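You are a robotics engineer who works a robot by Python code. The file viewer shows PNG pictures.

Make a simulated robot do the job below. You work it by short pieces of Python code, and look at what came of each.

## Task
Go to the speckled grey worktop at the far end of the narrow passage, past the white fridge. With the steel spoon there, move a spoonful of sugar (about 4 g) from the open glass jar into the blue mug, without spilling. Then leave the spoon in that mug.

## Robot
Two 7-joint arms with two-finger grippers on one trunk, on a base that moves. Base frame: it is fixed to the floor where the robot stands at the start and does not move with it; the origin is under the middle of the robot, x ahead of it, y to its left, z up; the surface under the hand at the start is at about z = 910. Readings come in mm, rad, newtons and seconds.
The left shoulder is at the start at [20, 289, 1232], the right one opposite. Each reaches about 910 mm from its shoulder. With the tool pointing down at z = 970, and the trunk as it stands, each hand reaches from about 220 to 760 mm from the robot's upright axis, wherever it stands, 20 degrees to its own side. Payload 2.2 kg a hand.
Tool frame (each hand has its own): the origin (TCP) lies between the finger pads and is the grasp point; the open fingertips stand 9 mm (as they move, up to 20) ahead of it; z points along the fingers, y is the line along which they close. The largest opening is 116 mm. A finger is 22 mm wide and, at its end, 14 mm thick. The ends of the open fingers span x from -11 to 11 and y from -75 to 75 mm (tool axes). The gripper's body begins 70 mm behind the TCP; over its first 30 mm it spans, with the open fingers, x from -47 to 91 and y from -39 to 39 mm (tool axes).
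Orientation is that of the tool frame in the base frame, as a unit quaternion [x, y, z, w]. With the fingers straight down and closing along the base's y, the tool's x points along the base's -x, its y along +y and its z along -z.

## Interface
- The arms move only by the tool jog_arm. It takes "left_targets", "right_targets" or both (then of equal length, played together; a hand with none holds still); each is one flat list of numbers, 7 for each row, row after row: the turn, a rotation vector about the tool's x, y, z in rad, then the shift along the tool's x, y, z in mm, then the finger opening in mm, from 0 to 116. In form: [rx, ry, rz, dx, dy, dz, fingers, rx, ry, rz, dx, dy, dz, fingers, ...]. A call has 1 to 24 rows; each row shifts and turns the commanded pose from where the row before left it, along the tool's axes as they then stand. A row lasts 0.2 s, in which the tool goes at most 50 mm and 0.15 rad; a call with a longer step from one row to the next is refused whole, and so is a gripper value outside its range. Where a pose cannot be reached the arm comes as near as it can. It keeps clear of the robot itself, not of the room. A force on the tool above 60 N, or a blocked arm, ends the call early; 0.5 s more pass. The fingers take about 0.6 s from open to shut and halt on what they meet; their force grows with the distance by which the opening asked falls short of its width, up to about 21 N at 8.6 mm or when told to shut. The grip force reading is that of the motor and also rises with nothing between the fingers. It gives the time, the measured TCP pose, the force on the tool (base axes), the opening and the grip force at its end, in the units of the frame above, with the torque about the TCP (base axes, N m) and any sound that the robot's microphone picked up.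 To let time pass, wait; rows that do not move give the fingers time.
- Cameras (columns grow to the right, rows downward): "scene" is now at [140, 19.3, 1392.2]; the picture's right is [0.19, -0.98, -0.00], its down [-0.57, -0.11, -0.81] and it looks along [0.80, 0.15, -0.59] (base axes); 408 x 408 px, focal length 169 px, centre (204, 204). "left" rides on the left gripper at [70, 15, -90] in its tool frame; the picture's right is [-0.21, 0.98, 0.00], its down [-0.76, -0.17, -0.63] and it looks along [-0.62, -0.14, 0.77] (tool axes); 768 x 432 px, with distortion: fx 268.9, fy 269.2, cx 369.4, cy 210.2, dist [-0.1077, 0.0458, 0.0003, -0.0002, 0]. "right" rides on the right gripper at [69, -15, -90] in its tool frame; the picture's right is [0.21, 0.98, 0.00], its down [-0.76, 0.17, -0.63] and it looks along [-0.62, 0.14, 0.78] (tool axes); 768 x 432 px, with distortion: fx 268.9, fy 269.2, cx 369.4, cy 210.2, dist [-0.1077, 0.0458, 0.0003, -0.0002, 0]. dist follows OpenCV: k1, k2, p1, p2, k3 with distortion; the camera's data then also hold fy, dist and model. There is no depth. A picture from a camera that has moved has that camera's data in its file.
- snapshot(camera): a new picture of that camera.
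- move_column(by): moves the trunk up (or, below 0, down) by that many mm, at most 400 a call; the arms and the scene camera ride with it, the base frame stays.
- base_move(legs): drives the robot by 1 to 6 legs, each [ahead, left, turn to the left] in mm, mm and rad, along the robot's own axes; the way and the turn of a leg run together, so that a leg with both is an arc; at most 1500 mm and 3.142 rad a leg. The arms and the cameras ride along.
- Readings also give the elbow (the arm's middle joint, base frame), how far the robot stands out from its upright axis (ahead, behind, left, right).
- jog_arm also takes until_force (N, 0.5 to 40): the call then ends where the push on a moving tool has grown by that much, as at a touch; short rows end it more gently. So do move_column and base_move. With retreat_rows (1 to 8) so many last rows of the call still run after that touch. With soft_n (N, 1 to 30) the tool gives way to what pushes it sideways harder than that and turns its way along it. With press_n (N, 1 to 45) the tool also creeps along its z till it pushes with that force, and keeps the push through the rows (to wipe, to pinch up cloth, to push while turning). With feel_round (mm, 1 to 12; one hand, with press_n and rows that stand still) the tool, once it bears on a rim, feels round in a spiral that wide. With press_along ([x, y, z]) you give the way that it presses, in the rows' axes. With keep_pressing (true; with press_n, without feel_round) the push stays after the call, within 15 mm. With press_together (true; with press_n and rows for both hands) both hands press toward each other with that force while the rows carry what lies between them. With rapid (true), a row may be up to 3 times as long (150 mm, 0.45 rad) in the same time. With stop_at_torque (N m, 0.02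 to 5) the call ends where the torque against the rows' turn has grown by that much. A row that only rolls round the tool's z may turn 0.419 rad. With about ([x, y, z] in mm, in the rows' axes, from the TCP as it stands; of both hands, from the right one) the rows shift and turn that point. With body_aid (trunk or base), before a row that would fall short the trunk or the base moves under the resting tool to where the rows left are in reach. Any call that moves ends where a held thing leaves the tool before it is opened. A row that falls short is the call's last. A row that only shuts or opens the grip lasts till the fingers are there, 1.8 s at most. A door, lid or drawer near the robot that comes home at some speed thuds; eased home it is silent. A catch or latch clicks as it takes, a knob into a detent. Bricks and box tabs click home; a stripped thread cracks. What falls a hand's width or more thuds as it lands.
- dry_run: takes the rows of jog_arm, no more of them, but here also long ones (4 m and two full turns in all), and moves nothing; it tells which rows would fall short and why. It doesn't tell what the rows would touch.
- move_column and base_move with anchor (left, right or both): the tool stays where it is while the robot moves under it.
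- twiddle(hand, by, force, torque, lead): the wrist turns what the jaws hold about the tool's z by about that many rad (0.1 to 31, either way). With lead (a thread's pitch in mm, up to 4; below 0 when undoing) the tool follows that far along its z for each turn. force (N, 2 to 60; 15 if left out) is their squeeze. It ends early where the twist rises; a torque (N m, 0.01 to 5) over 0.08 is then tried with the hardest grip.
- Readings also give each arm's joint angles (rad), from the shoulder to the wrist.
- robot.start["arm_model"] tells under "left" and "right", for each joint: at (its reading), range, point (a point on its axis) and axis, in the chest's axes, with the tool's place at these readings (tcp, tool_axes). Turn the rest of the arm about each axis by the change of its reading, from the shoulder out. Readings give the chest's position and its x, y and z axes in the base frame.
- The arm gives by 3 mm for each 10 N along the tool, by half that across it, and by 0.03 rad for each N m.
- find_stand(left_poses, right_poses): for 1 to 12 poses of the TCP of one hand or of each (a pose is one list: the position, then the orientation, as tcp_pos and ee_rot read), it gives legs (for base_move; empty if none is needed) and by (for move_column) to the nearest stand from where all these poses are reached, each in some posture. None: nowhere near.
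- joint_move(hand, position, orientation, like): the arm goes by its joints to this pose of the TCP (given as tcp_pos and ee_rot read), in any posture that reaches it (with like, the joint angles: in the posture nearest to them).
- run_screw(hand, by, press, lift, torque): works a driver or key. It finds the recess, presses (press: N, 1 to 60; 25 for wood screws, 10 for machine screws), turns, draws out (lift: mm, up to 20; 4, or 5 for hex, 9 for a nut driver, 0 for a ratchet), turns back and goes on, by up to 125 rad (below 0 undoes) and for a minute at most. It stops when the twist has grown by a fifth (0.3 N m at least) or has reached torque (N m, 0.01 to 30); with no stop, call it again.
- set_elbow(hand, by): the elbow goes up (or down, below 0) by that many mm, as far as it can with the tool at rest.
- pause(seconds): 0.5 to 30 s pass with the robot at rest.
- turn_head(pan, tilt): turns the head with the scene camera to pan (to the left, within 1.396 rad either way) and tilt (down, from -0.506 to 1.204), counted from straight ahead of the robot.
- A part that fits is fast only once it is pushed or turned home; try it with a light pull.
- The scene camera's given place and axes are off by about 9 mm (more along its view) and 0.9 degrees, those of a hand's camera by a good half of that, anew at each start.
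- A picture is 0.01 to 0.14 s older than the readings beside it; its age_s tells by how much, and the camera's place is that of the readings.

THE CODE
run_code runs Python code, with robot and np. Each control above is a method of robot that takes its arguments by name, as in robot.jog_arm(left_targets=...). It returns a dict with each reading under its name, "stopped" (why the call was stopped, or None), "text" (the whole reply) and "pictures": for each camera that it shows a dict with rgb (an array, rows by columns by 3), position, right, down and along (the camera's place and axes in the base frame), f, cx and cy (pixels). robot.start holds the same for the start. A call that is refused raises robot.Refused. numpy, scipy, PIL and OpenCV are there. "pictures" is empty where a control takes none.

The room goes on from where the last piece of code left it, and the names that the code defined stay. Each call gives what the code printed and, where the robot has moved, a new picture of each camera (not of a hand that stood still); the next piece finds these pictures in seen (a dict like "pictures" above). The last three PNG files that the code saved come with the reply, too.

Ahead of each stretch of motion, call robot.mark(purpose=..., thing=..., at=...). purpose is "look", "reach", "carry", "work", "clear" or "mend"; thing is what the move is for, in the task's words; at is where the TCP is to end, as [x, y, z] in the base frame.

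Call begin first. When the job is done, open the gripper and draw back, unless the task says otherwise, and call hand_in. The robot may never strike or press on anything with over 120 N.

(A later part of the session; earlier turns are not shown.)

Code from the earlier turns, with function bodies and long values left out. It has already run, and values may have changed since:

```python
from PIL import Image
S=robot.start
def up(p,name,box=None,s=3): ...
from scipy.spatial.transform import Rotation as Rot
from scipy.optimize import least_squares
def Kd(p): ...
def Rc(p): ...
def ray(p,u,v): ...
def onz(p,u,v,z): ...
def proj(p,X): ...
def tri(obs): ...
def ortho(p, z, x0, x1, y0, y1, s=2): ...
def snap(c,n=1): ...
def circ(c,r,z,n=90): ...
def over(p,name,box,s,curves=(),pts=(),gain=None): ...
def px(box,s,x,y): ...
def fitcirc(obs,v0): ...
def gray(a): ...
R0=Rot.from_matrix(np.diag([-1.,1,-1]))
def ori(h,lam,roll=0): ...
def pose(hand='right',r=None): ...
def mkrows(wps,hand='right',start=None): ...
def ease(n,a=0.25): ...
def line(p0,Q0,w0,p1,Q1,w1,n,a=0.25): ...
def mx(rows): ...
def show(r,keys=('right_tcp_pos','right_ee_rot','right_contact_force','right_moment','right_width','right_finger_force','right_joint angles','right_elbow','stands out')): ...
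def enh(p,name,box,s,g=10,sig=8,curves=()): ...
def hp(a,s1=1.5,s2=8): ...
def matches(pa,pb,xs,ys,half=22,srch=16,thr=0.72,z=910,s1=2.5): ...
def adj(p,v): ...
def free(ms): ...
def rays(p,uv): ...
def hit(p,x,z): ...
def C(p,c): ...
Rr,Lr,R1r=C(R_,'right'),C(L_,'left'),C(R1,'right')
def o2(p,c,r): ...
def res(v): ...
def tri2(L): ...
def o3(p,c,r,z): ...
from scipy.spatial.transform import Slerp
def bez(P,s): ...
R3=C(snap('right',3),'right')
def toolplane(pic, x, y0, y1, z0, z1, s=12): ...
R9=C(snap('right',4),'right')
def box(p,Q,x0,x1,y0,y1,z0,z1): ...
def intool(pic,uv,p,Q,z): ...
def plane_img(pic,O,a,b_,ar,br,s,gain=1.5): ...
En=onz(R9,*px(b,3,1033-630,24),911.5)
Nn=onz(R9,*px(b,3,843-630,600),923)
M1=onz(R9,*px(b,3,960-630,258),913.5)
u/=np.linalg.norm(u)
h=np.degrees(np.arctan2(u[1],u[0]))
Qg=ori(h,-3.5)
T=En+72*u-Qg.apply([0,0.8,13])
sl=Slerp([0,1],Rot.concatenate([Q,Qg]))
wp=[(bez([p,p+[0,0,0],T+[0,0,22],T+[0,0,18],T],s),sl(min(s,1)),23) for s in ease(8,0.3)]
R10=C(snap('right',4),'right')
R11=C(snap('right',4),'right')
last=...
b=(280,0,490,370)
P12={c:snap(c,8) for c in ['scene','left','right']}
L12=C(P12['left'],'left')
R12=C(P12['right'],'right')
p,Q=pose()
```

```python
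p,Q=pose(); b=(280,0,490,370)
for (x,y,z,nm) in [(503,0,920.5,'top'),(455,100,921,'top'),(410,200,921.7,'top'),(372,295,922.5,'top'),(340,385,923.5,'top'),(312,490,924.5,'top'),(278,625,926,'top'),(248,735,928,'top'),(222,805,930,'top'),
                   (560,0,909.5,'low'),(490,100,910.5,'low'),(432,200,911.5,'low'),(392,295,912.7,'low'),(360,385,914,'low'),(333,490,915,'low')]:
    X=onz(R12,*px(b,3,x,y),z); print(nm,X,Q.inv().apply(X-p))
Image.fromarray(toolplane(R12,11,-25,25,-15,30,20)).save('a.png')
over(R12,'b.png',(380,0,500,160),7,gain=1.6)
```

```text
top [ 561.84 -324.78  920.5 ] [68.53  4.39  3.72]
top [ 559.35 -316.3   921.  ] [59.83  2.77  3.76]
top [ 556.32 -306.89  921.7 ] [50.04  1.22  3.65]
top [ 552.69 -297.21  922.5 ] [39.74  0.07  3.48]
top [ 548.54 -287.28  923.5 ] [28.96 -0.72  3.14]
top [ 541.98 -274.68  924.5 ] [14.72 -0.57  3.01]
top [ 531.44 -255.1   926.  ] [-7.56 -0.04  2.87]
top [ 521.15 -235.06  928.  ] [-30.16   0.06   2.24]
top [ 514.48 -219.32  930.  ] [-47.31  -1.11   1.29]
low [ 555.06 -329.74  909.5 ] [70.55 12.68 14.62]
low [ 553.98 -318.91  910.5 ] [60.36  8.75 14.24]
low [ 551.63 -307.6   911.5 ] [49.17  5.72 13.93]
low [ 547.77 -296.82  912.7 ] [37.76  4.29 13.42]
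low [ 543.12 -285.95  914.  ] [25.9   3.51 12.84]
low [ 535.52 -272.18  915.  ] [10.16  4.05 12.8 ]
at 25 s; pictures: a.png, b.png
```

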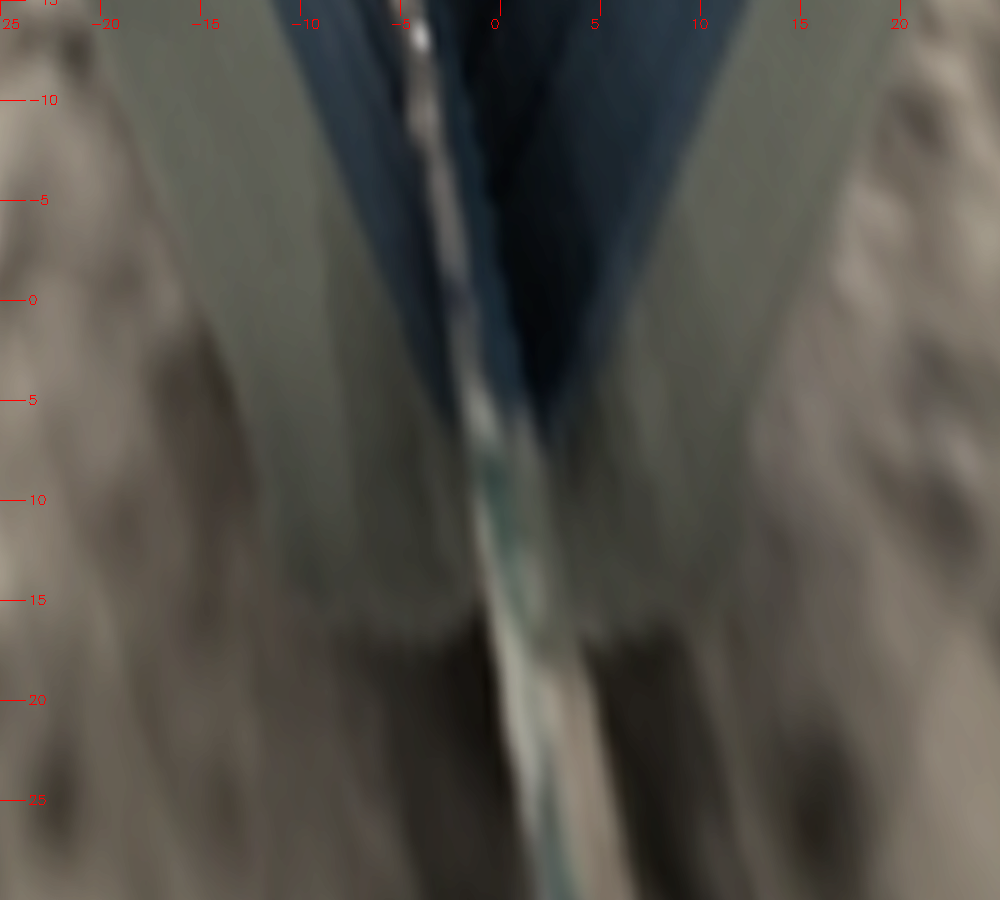

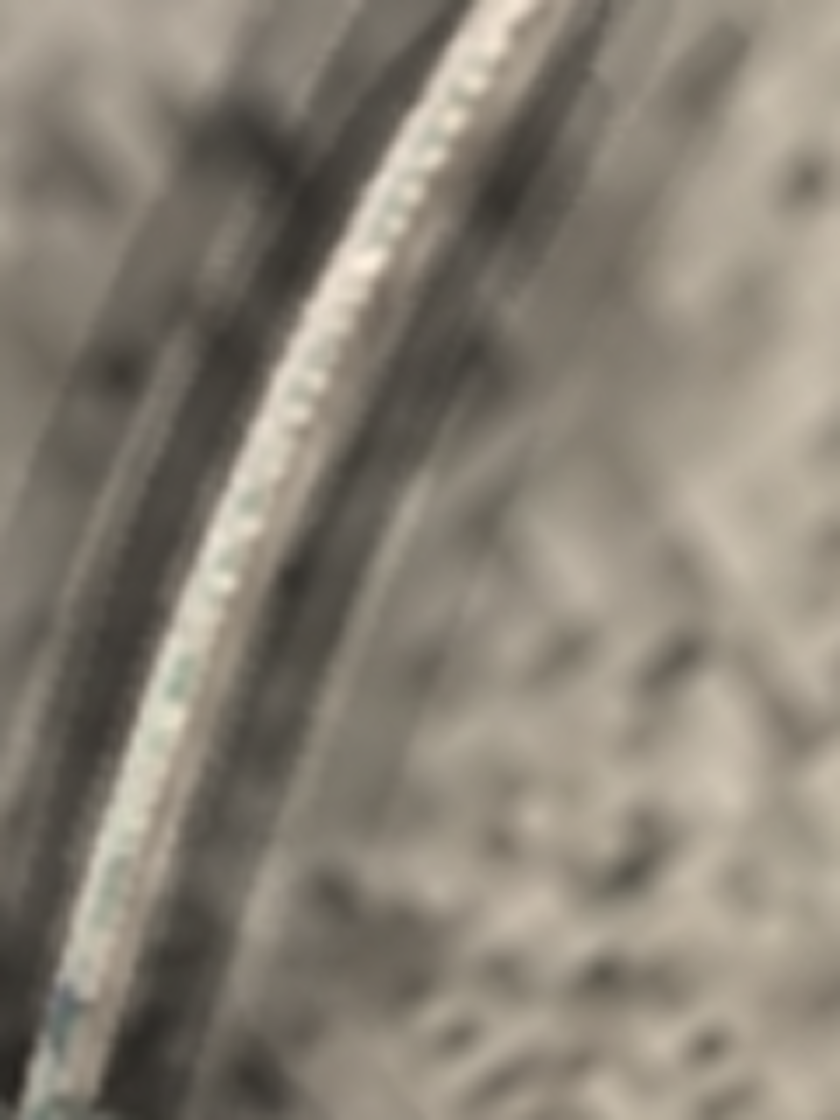

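```python
p,Q=pose()
ex=Q.apply([1,0,0])*[1,1,0];ex/=np.linalg.norm(ex);ey=Q.apply([0,1,0])*[1,1,0]
T=p+42*ex+1.0*ey+[0,0,4];QT=Q*Rot.from_rotvec([0,0,np.radians(4)])
robot.mark(purpose='mend',thing='steel spoon',at=[float(x) for x in T])
wp=[(p+[0,0,1],Q,6.5),(p+[0,0,3],Q,6.5)]+line(p+[0,0,4],Q,6.5,T,QT,6.5,7,0.3)
last=robot.jog_arm(right_targets=mkrows(wp)); show(last)
R13=C(snap('right',4),'right')
over(R13,'a.png',(280,0,490,370),3,gain=1.4)
Image.fromarray(toolplane(R13,11,-25,25,-15,30,20)).save('b.png')
```

```text
stopped None t 27.3
  right_tcp_pos [552.8, -300.4, 931.5]
  right_ee_rot [0.832, -0.554, -0.026, -0.017]
  right_contact_force [0.2, -0.1, -0.3]
  right_moment [0.01, 0.0, 0.0]
  right_width 4.9
  right_finger_force 0.5
  right_joint angles [2.002, 0.529, 0.595, 1.566, -1.007, -0.869, -1.347]
  right_elbow [321.7, -458.7, 1342.7]
  stands out [621.0, 274.0, 393.0, 541.0]
at 27 s; pictures: scene, right, a.png, b.png
```

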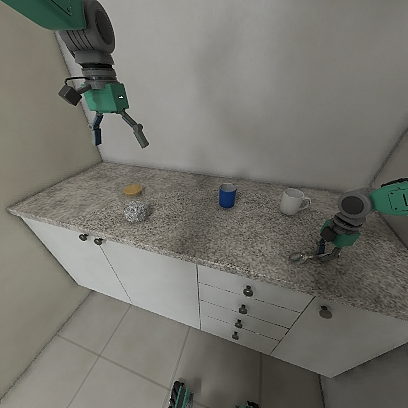

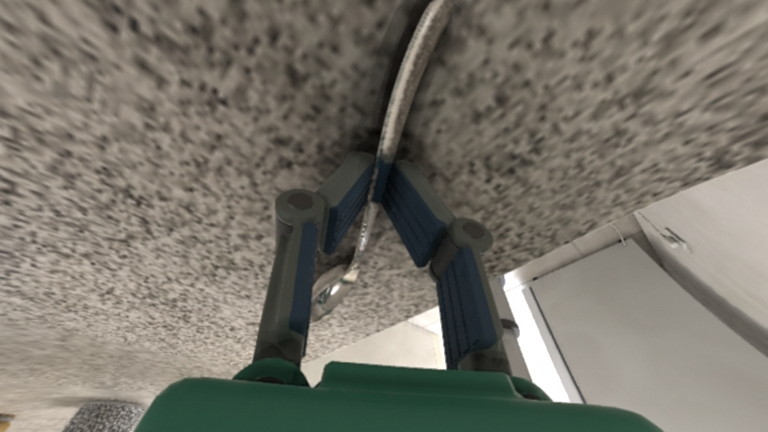

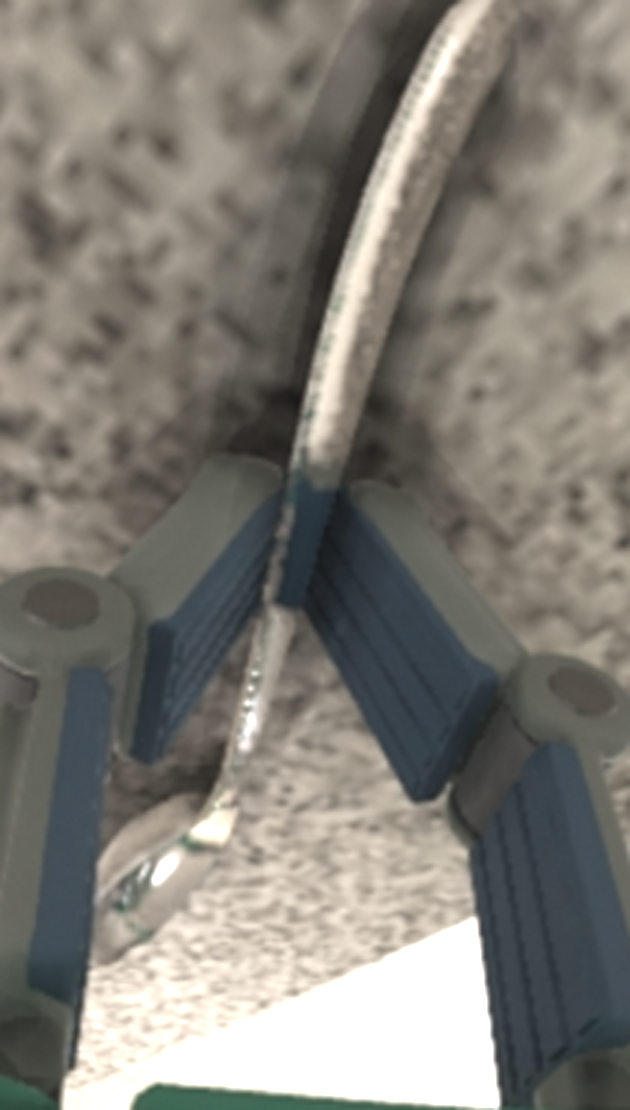

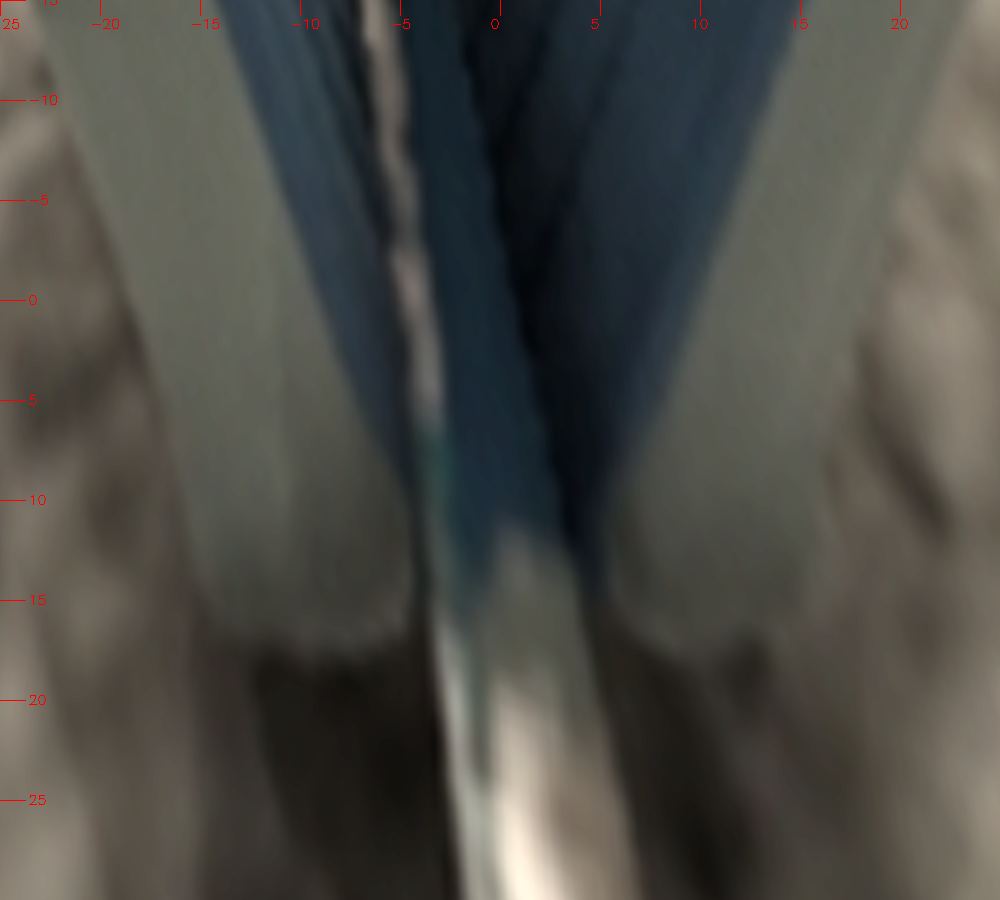

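```python
p,Q=pose()
robot.mark(purpose='mend',thing='steel spoon',at=[float(x) for x in p+[0,0,4]])
last=robot.jog_arm(right_targets=mkrows([(p+[0,0,4],Q,6.5)])); show(last)
R14=C(snap('right',4),'right')
Image.fromarray(np.hstack([over(R13,None,(280,0,490,370),3,gain=1.4),over(R14,None,(280,0,490,370),3,gain=1.4)])).save('a.png')
Image.fromarray(toolplane(R14,11,-25,25,-15,30,20)).save('b.png')
```

```text
stopped None t 27.8
  right_tcp_pos [551.7, -301.8, 935.0]
  right_ee_rot [0.833, -0.553, -0.026, -0.016]
  right_contact_force [-0.3, 0.1, 0.2]
  right_moment [0.01, -0.01, 0.0]
  right_width 4.9
  right_finger_force 0.7
  right_joint angles [2.009, 0.529, 0.595, 1.567, -1.005, -0.874, -1.347]
  right_elbow [322.5, -455.3, 1345.8]
  stands out [621.0, 274.0, 393.0, 541.0]
at 28 s; pictures: scene, right, a.png, b.png
```

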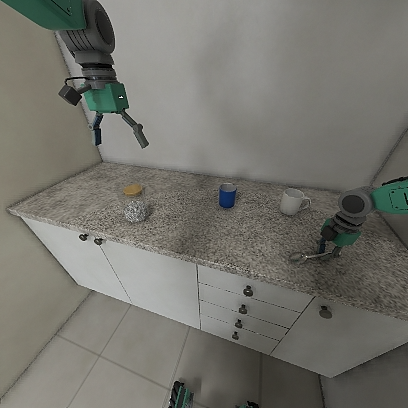

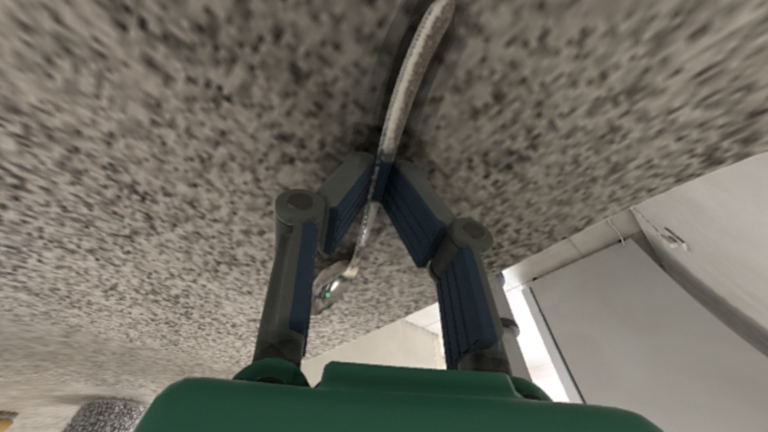

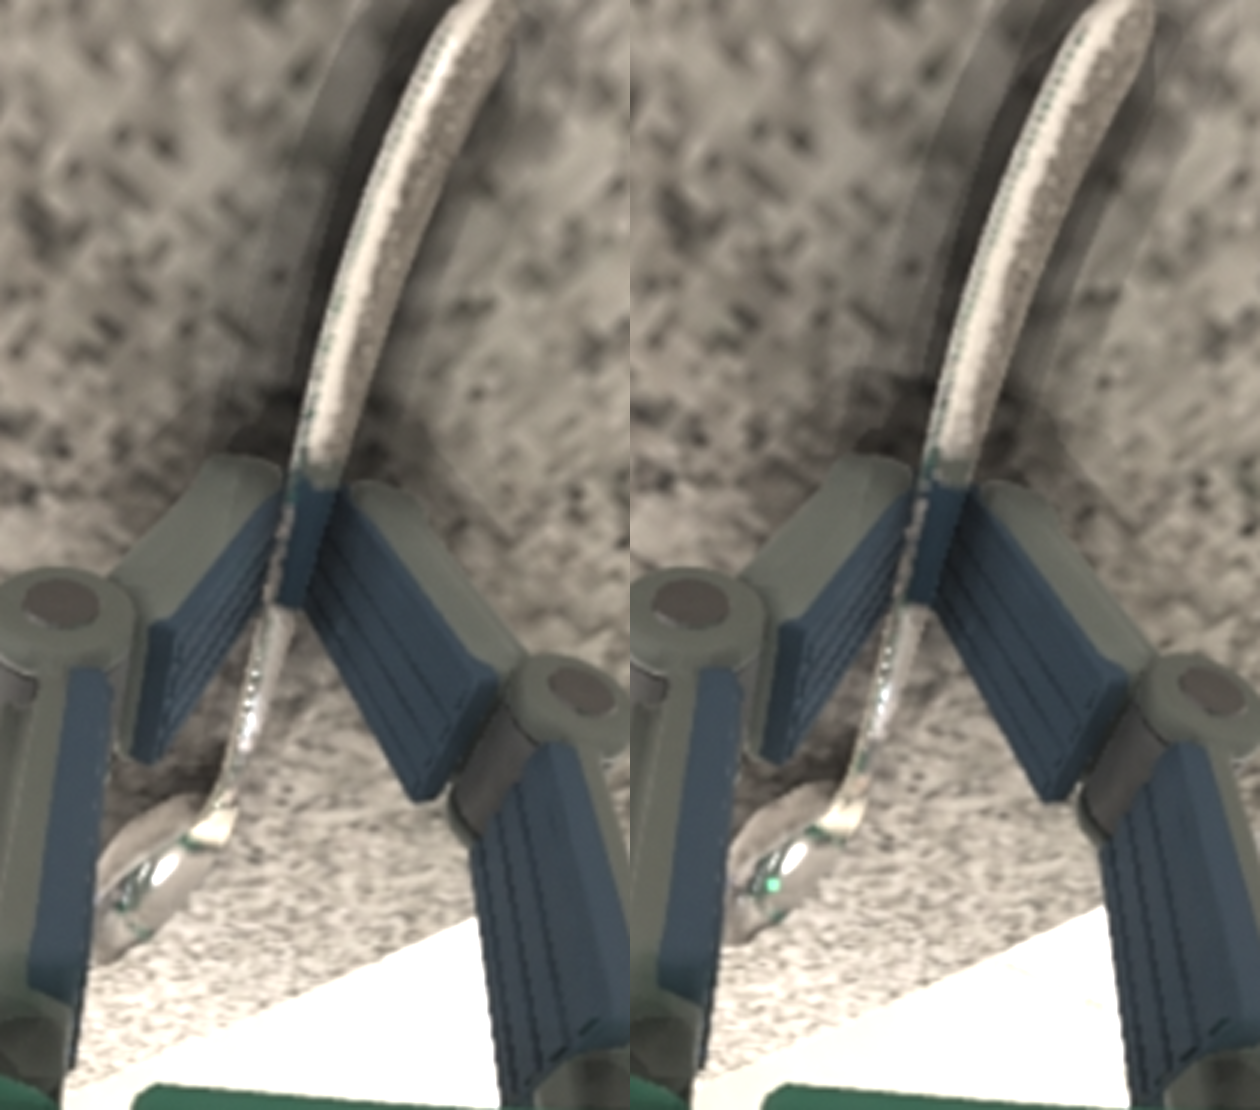

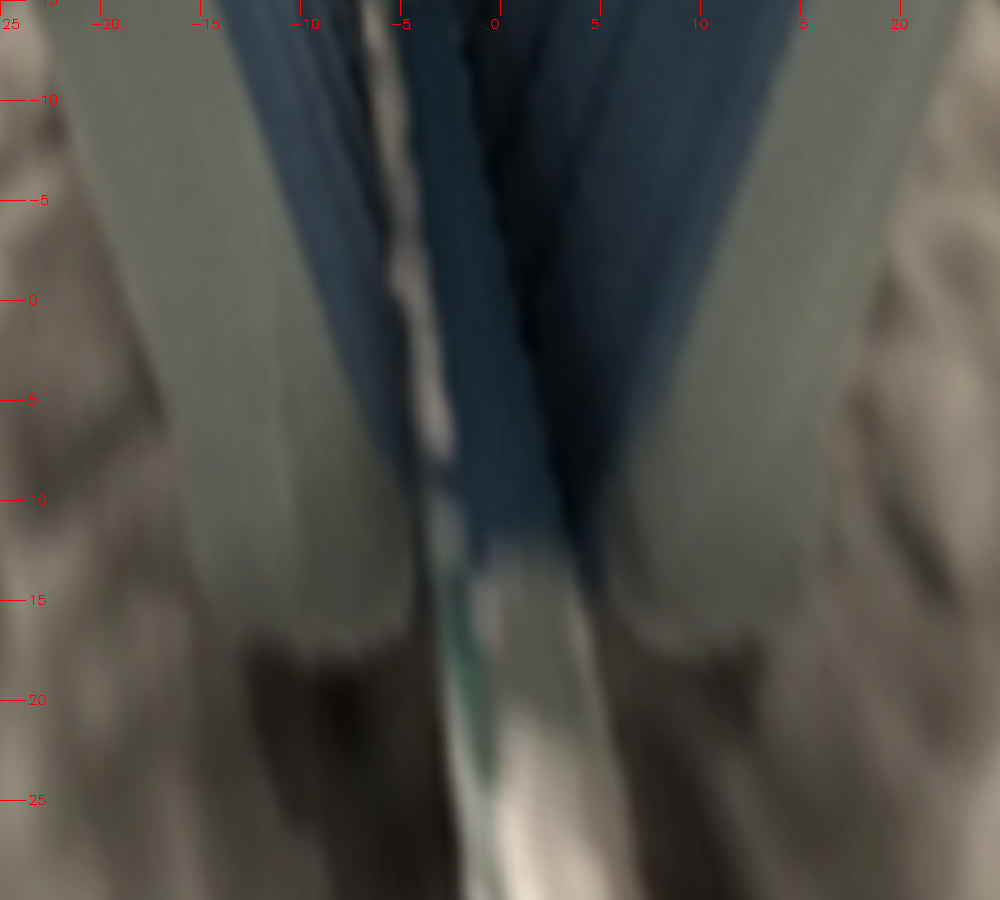

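```python
p,Q=pose()
robot.mark(purpose='mend',thing='steel spoon',at=[float(x) for x in p+[0,0,1]])
last=robot.jog_arm(right_targets=mkrows([(p+[0,0,1],Q,0)]*3)); show(last)
R15=C(snap('right',4),'right')
Image.fromarray(np.hstack([over(R12,None,(280,0,490,370),3,gain=1.4),over(R15,None,(280,0,490,370),3,gain=1.4)])).save('a.png')
Image.fromarray(toolplane(R15,11,-25,25,-15,30,20)).save('b.png')
```

```text
stopped None t 28.5
  right_tcp_pos [552.4, -300.4, 937.2]
  right_ee_rot [0.833, -0.552, -0.026, -0.017]
  right_contact_force [-0.2, -0.2, -0.2]
  right_moment [-0.02, -0.01, 0.0]
  right_width 0.0
  right_finger_force 14.6
  right_joint angles [2.011, 0.531, 0.597, 1.567, -1.002, -0.878, -1.347]
  right_elbow [322.0, -457.1, 1346.5]
  stands out [621.0, 274.0, 393.0, 541.0]
at 29 s; pictures: scene, right, a.png, b.png
```

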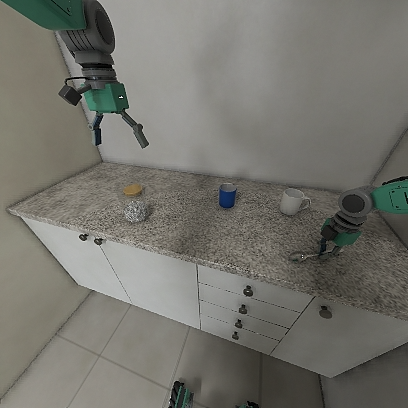

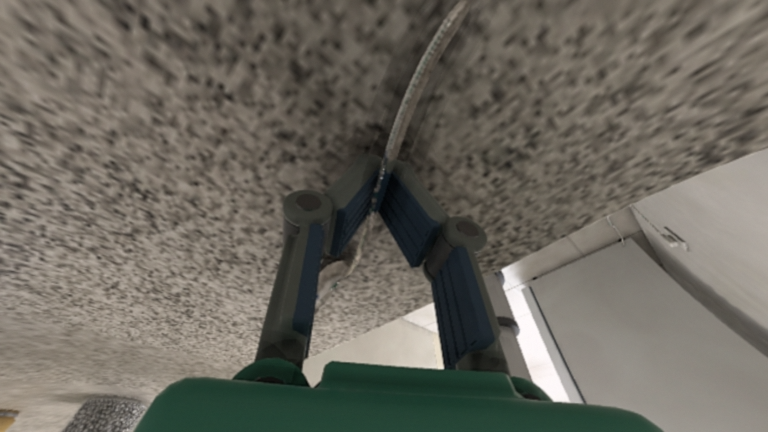

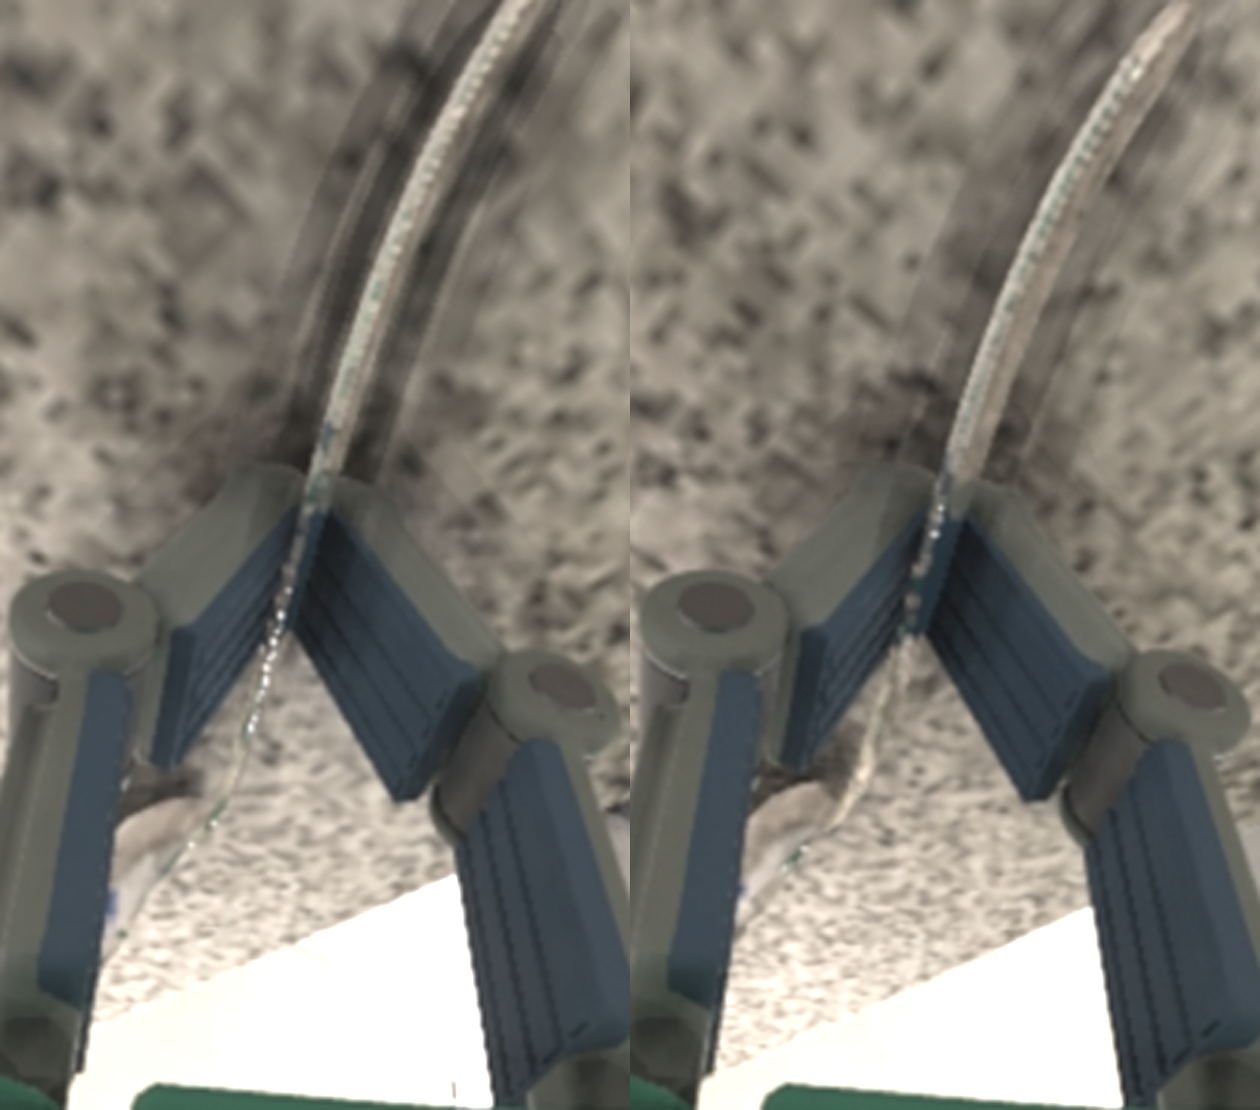

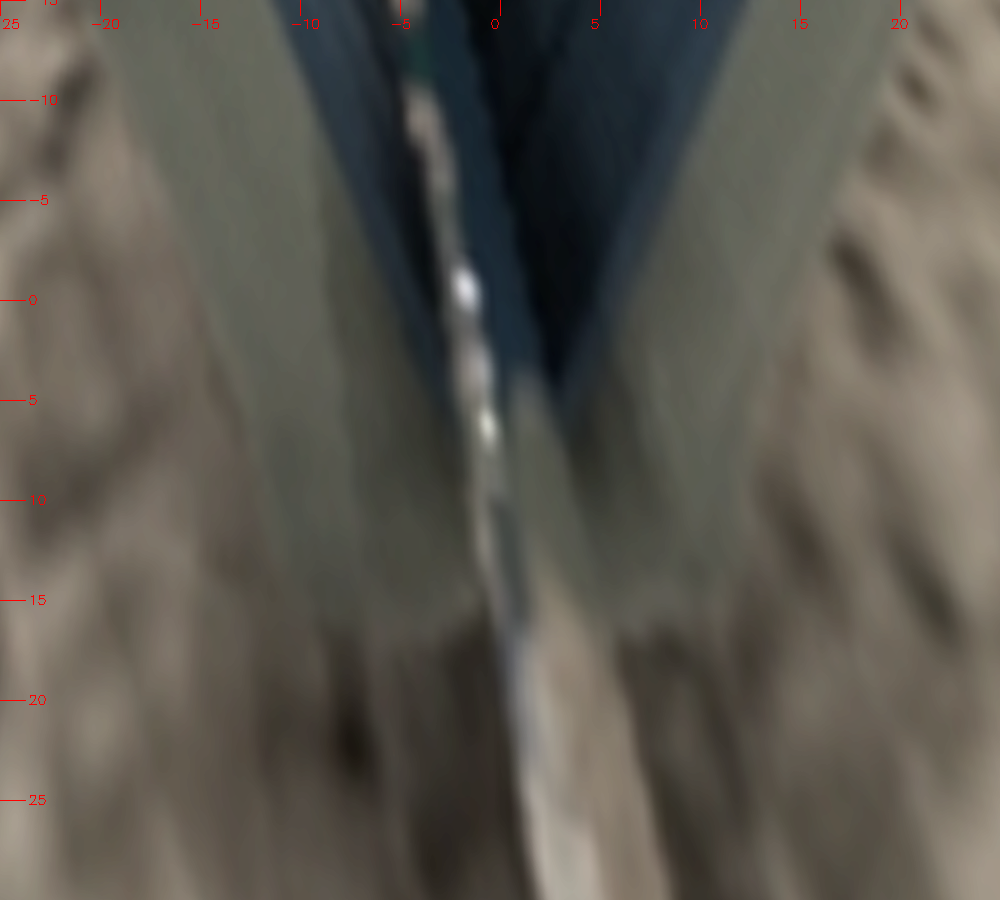

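```python
AM=S['arm_model']
def fk(hand,q,chest=(5.5,0,1231)):
    m=AM[hand]; R=np.eye(3);t=np.zeros(3);pts=[]
    for i in range(7):
        pt=np.array(m['point'][i]);pts.append(R@pt+t)
        Ri=Rot.from_rotvec(np.array(m['axis'][i])/np.linalg.norm(m['axis'][i])*(q[i]-m['at'][i])).as_matrix()
        t=t+R@(pt-Ri@pt);R=R@Ri
    A=np.array(m['tool_axes']).T; Ry=Rot.from_euler('y',0.0042).as_matrix()
    return Ry@(R@np.array(m['tcp'])+t)+chest,Rot.from_matrix(Ry@R@A),np.array(pts)@Ry.T+chest
print(fk('right',last['right_joint angles'])[0],fk('right',last['right_joint angles'])[1].as_quat(),last['right_tcp_pos'])
def ik(hand,p,Q,q0,chest=(5.5,0,1231),w=1.0,elb=None):
    lo,hi=np.array(AM[hand]['range']).T;q0=np.clip(q0,lo+.02,hi-.02)
    def res(q):
        a,B,pts=fk(hand,q,chest); r=[a-p,(Q.inv()*B).as_rotvec()*300,w*(q-q0)]
        if elb is not None: r.append([0.02*(pts[3][2]-elb)])
        return np.concatenate(r)
    r=least_squares(res,q0,bounds=(lo,hi)); return r.x,np.linalg.norm(r.fun[:6]),fk(hand,r.x,chest)[2][3]
def side(g,pitch=0,roll=0):
    # right hand, side pinch: tool z at heading g, spoon (-x) at heading g-90 and pitched down, +y up
    return Rot.from_euler('z',g-90,degrees=True)*Rot.from_euler('y',pitch,degrees=True)*Rot.from_euler('x',90+roll,degrees=True)*R0
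print(side(38).as_matrix())
def trace(hand,keys,q,chest,n=8):
    p,Q,_=fk(hand,q,chest)
    for nm,p1,Q1 in keys:
        for a,B,_ in line(p,Q,0,np.array(p1,float),Q1,0,n,0.01): q,e,el=ik(hand,a,B,q,chest)
        print(nm,q,round(e,1),el); p,Q=np.array(p1,float),Q1
    return q
ch=np.array([5.5,230,1231])
q,e,el=ik('right',*pose(),np.array(last['right_joint angles']),ch);print(q,e,el)
trace('right',[('orb1',[470,-260,935],ori(40,-3)),('orb2',[460,-150,935],ori(-35,-3)),('up',[430,-150,990],ori(-40,-3)),('mid',[380,-160,960],side(38,0,-45)),('pinch',[425,-130,912],side(38,-4)),('lift',[460,0,1050],side(50,0)),('scoop',[540,412,1080],side(90,25)),('mug',[690,110,1030],side(50,0)),('mug2',[755,70,1065],side(50,65))],q,ch)
# worktop edge
for pic,uvs in [(R3,[(600,224),(700,181),(400,314),(300,354)]),(Rr,[(340,3),(480,65),(600,118),(700,157)])]:
    print([onz(pic,*uv,908.6)[:2] for uv in uvs])
```

```text
[ 549.49 -300.08  940.  ] [ 0.83 -0.55 -0.02 -0.02] [552.4, -300.4, 937.2]
[[-0.62  0.    0.79]
 [ 0.79  0.    0.62]
 [ 0.    1.   -0.  ]]
[ 1.97  0.86  0.57  1.28 -0.98 -1.04 -1.87] 0.005093784836349813 [ 261.1  -324.44 1305.06]
orb1 [ 2.31  0.81  0.13  1.76 -1.02 -0.69 -0.38] 0.0 [ 228.93 -319.9  1380.8 ]
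orb2 [ 2.31  0.27 -0.04  1.94 -0.53 -0.34  0.89] 0.0 [ 301.46 -156.69 1444.44]
up [ 2.49  0.26 -0.08  2.07 -0.49 -0.39  0.93] 0.0 [ 258.61 -154.05 1492.49]
mid [ 2.78  1.09 -0.4   2.33 -0.79  0.16  0.72] 0.0 [ 103.77 -387.02 1370.19]
pinch [ 2.97  1.87 -0.6   1.94 -2.28  0.55  1.55] 0.0 [  24.4  -401.53 1104.35]
lift [ 2.97  1.99 -0.27  2.31 -2.86  0.07  2.25] 46.1 [  23.02 -387.39 1071.42]
scoop [ 2.97  2.57 -0.54  2.36 -1.56 -0.46  0.93] 358.1 [  -7.42 -243.88  917.96]
mug [ 2.97  2.57 -0.18  2.16 -1.64 -0.31  0.65] 257.3 [  -2.55 -252.73  922.93]
mug2 [ 2.97  2.57 -0.08  2.15 -1.58 -0.33  1.77] 308.1 [  -1.89 -255.23  924.46]
[array([ 417.64, -359.42]), array([ 412.81, -405.75]), array([ 438.73, -195.22]), array([459.36, -42.53])]
[array([ 434.56, -217.94]), array([466.32,  16.89]), array([493.88, 279.88]), array([521.33, 538.16])]
at 29 s; pictures: none, as the robot has not moved
```

```python
rng=np.random.default_rng(0)
def sols(hand,p,Q,chest,n=24):
    lo,hi=np.array(AM[hand]['range']).T;out=[]
    for i in range(n):
        q,e,el=ik(hand,np.array(p,float),Q,rng.uniform(lo,hi),chest,w=0.3)
        if e<0.5: out.append((q,el,np.min(np.minimum(q-lo,hi-q))))
    return out
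def pr(nm,ss,k=6):
    print(nm,len(ss)); ss=[s for s in ss if abs(s[0][4])<2.2]; ss.sort(key=lambda s:s[1][2])
    for s in [ss[i] for i in sorted(set(np.linspace(0,len(ss)-1,k).astype(int)))] if ss else []: print('   ',s[0],s[1].round(),round(s[2],2))
for nm,p1,Q1 in [('pinch',[425,-130,912],side(38,-4)),('scoop',[540,412,1080],side(90,25)),('mug',[690,110,1030],side(50,0)),('mug2',[755,70,1065],side(50,65))]:
    pr(nm,sols('right',p1,Q1,ch,40))
```

```text
pinch 33
    [-0.19  0.02 -2.57  1.94 -1.53 -1.21  0.16] [-24. -83. 870.] 0.0
    [ 2.7   2.46  0.1   1.94 -0.77 -0.51 -0.24] [ -70. -291.  964.] 0.1
    [ 0.09  1.34  2.2   1.94 -2.12  0.64  1.44] [  49. -408. 1127.] 0.36
    [ 0.62  1.38  1.6   1.94 -1.98  0.75  1.35] [  79. -411. 1151.] 0.57
    [ 0.83  1.38  1.36  1.94 -1.94  0.79  1.32] [  90. -410. 1159.] 0.57
    [ 1.73  0.72 -0.08  1.94 -1.38  1.59  1.25] [ 295. -300. 1245.] 0.42
scoop 23
    [ 0.73 -0.16  2.57  1.26 -1.56 -0.98  0.9 ] [277.  16. 983.] 0.0
    [ 1.17  0.14  1.75  1.26 -0.39 -0.48  0.42] [ 359.  -80. 1096.] 0.54
    [ 1.42  0.14  1.36  1.26  0.45 -0.49 -0.15] [ 380.  -79. 1170.] 0.54
    [ 1.84 -0.15  0.6   1.26 -1.61  0.95  2.54] [ 373.   11. 1300.] 0.26
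    [ 1.95 -0.4   0.22  1.26  1.9  -1.25 -0.55] [ 341.   89. 1327.] 0.0
    [ 1.95 -0.4   0.22  1.26 -1.24  1.25  2.59] [ 341.   89. 1327.] 0.0
mug 26
    [ 0.66  0.39  2.57  1.42  1.72  0.46 -2.6 ] [ 251. -182.  976.] 0.0
    [ 0.82  0.55  2.23  1.42  2.2   0.26 -2.84] [ 270. -227. 1024.] 0.16
    [ 1.23  0.66  1.54  1.42  1.05 -0.28 -1.3 ] [ 310. -257. 1128.] 1.02
    [ 1.63  0.53  0.86  1.42  1.65 -0.66 -1.48] [ 348. -222. 1230.] 0.93
    [ 1.73  0.43  0.65  1.42 -1.36  0.8   1.69] [ 359. -194. 1262.] 0.83
    [ 1.88 -0.09 -0.09  1.42 -0.84  1.33  1.99] [ 375.  -29. 1314.] 0.31
mug2 27
    [ 0.85 -0.26 -2.57  1.13  0.9   1.26 -1.78] [ 306.   19. 1017.] 0.0
    [ 0.87  0.4   2.51  1.13 -1.13 -0.55  1.47] [ 299. -182. 1030.] 0.06
    [ 1.05  0.54  2.06  1.13 -0.46 -0.39  1.11] [ 312. -222. 1083.] 0.5
    [ 1.44  0.57  1.3   1.13  0.88 -0.47  0.24] [ 339. -232. 1181.] 0.98
    [ 1.5   0.56  1.18  1.13  1.03 -0.51  0.17] [ 343. -227. 1197.] 0.96
    [ 1.83 -0.05 -0.17  1.13 -0.92  1.25 -2.92] [ 380.  -47. 1297.] 0.09
at 29 s; pictures: none, as the robot has not moved
```

```python
p,Q=pose()
robot.mark(purpose='mend',thing='steel spoon',at=[float(x) for x in p])
last=robot.base_move(legs=[[0,230,0]],anchor='right'); show(last); print(last['robot x, y, heading'],last['left_tcp_pos'],last['chest position'])
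R16=C(snap('right',3),'right')
```

```text
stopped None t 33.7
  right_tcp_pos [552.8, -300.8, 935.8]
  right_ee_rot [0.833, -0.553, -0.026, -0.017]
  right_contact_force [0.1, -0.1, 0.2]
  right_moment [0.0, 0.01, 0.01]
  right_width 0.0
  right_finger_force 15.5
  right_joint angles [1.988, 0.864, 0.55, 1.297, -0.986, -1.035, -1.864]
  right_elbow [258.5, -323.6, 1310.8]
  stands out [621.0, 275.0, 392.0, 637.0]
[3.8, 231.3, 0.0] [529.9, 546.9, 1272.7] [4.8, 228.1, 1231.4]
at 34 s; pictures: scene, left
```

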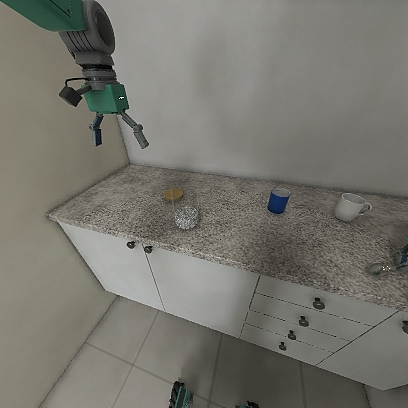

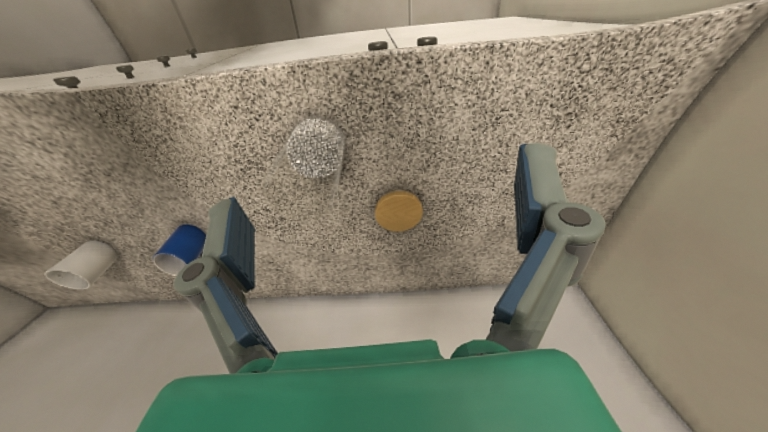

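```python
Image.fromarray(np.hstack([over(R15,None,(280,0,490,370),2,gain=1.4),over(R16,None,(280,0,490,370),2,gain=1.4)])).save('a.png')
p,Q=pose()
Bp=p+Q.apply([-88,-10,0]);Bp[2]=p[2]
wp=[]
for s in ease(24,0.15):
    Rz=Rot.from_euler('z',-148*s,degrees=True); wp.append((Bp+Rz.apply(p-Bp),Rz*Q,0))
rows=mkrows(wp);print(mx(rows),wp[-1][0]);print(robot.dry_run(right_targets=rows)['text'])
robot.mark(purpose='mend',thing='steel spoon',at=[float(x) for x in wp[-1][0]])
last=robot.jog_arm(right_targets=rows); show(last)
R17=C(snap('right',3),'right')
```

```text
(24, np.float64(0.122), np.float64(10.8)) [ 461.87 -157.22  935.8 ]
every row is in reach
stopped None t 39.1
  right_tcp_pos [461.0, -156.0, 936.8]
  right_ee_rot [0.302, 0.953, -0.011, 0.029]
  right_contact_force [1.0, -0.4, -0.1]
  right_moment [-0.02, -0.01, -0.01]
  right_width 0.0
  right_finger_force 15.3
  right_joint angles [2.323, 0.314, -0.021, 1.951, -0.679, -0.354, 1.0]
  right_elbow [295.4, -173.1, 1446.1]
  stands out [577.0, 275.0, 393.0, 467.0]
at 39 s; pictures: scene, right, a.png
```

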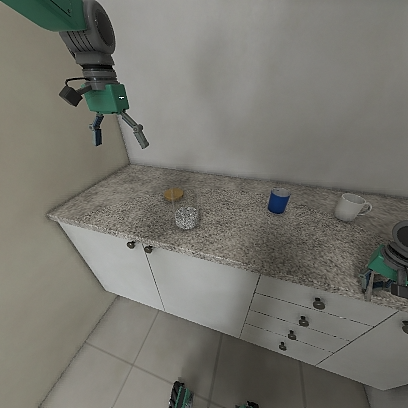

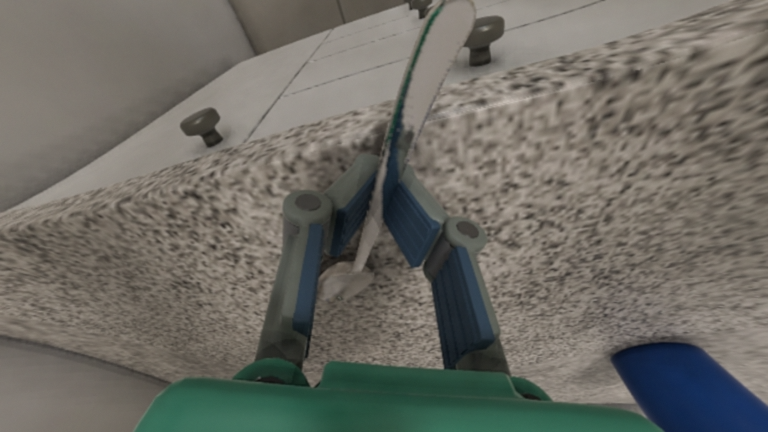

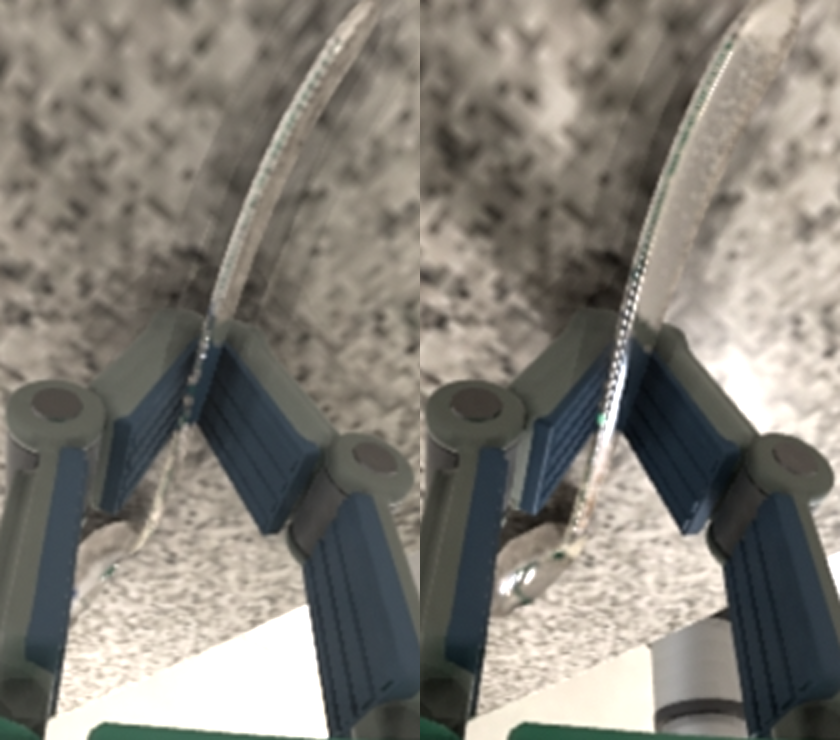

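```python
p,Q=pose();b=(280,0,520,330)
edge=lambda y:462.5+0.122*y
ec=np.array([[edge(y),y,908.6] for y in np.linspace(-300,0,30)])
over(R17,'a.png',b,4,[ec],gain=1.5)
for uv,z,nm in [((347,281),925,'bowl'),((358,268),928,'neck'),((395,160),932,'handle'),((462,2),934,'end')]:
    X=onz(R17,*uv,z);print(nm,X,Q.inv().apply(X-p),X[0]-edge(X[1]))
```

```text
bowl [ 522.52 -203.91  925.  ] [-77.    -3.68  16.61] 84.89793972692962
neck [ 508.45 -189.62  928.  ] [-57.5   -0.12  12.38] 69.08448845137139
handle [ 445.87 -145.46  932.  ] [18.7  -0.09  3.65] 1.1155430984797476
end [ 405.76 -112.85  934.  ] [70.05  3.46 -1.55] -42.97617092242456
at 39 s; pictures: a.png
```

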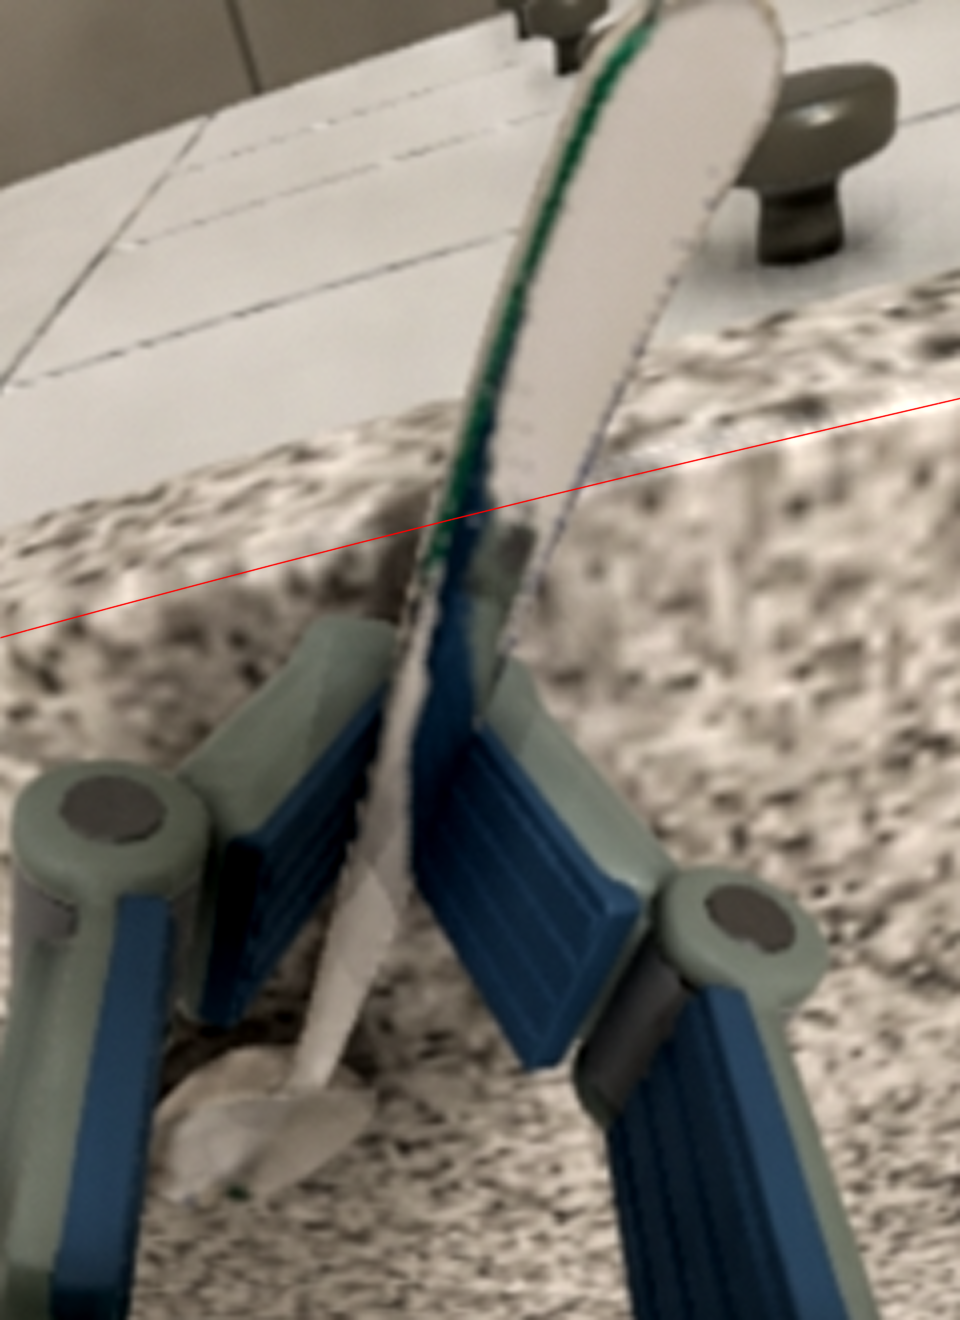

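```python
p,Q=pose();nrm=np.array([np.cos(np.radians(-7)),np.sin(np.radians(-7)),0])
Bp=p+Q.apply([-88,-5,0]);Bp[2]=p[2]
wp=[]
for s in ease(4,0.4):
    Rz=Rot.from_euler('z',-9*s,degrees=True); wp.append((Bp+Rz.apply(p-Bp)-12*s*nrm+[0,0,(932.5-p[2])*s],Rz*Q,0))
T,QT=wp[-1][0],wp[-1][1]
wp+=[(T,QT,w) for w in (6,10,14,20,28,34,34)]
robot.mark(purpose='mend',thing='steel spoon',at=[float(x) for x in T])
last=robot.jog_arm(right_targets=mkrows(wp)); show(last)
R18=C(snap('right',3),'right')
over(R18,'a.png',b,4,[ec],gain=1.5)
```

```text
stopped None t 41.8
  right_tcp_pos [458.7, -145.2, 932.0]
  right_ee_rot [0.375, 0.926, -0.013, 0.027]
  right_contact_force [-0.2, -0.5, 0.5]
  right_moment [-0.03, 0.01, -0.04]
  right_width 32.5
  right_finger_force 0.0
  right_joint angles [2.309, 0.25, -0.028, 1.962, -0.592, -0.326, 1.122]
  right_elbow [301.4, -149.5, 1445.0]
  stands out [577.0, 275.0, 393.0, 441.0]
at 42 s; pictures: scene, right, a.png
```

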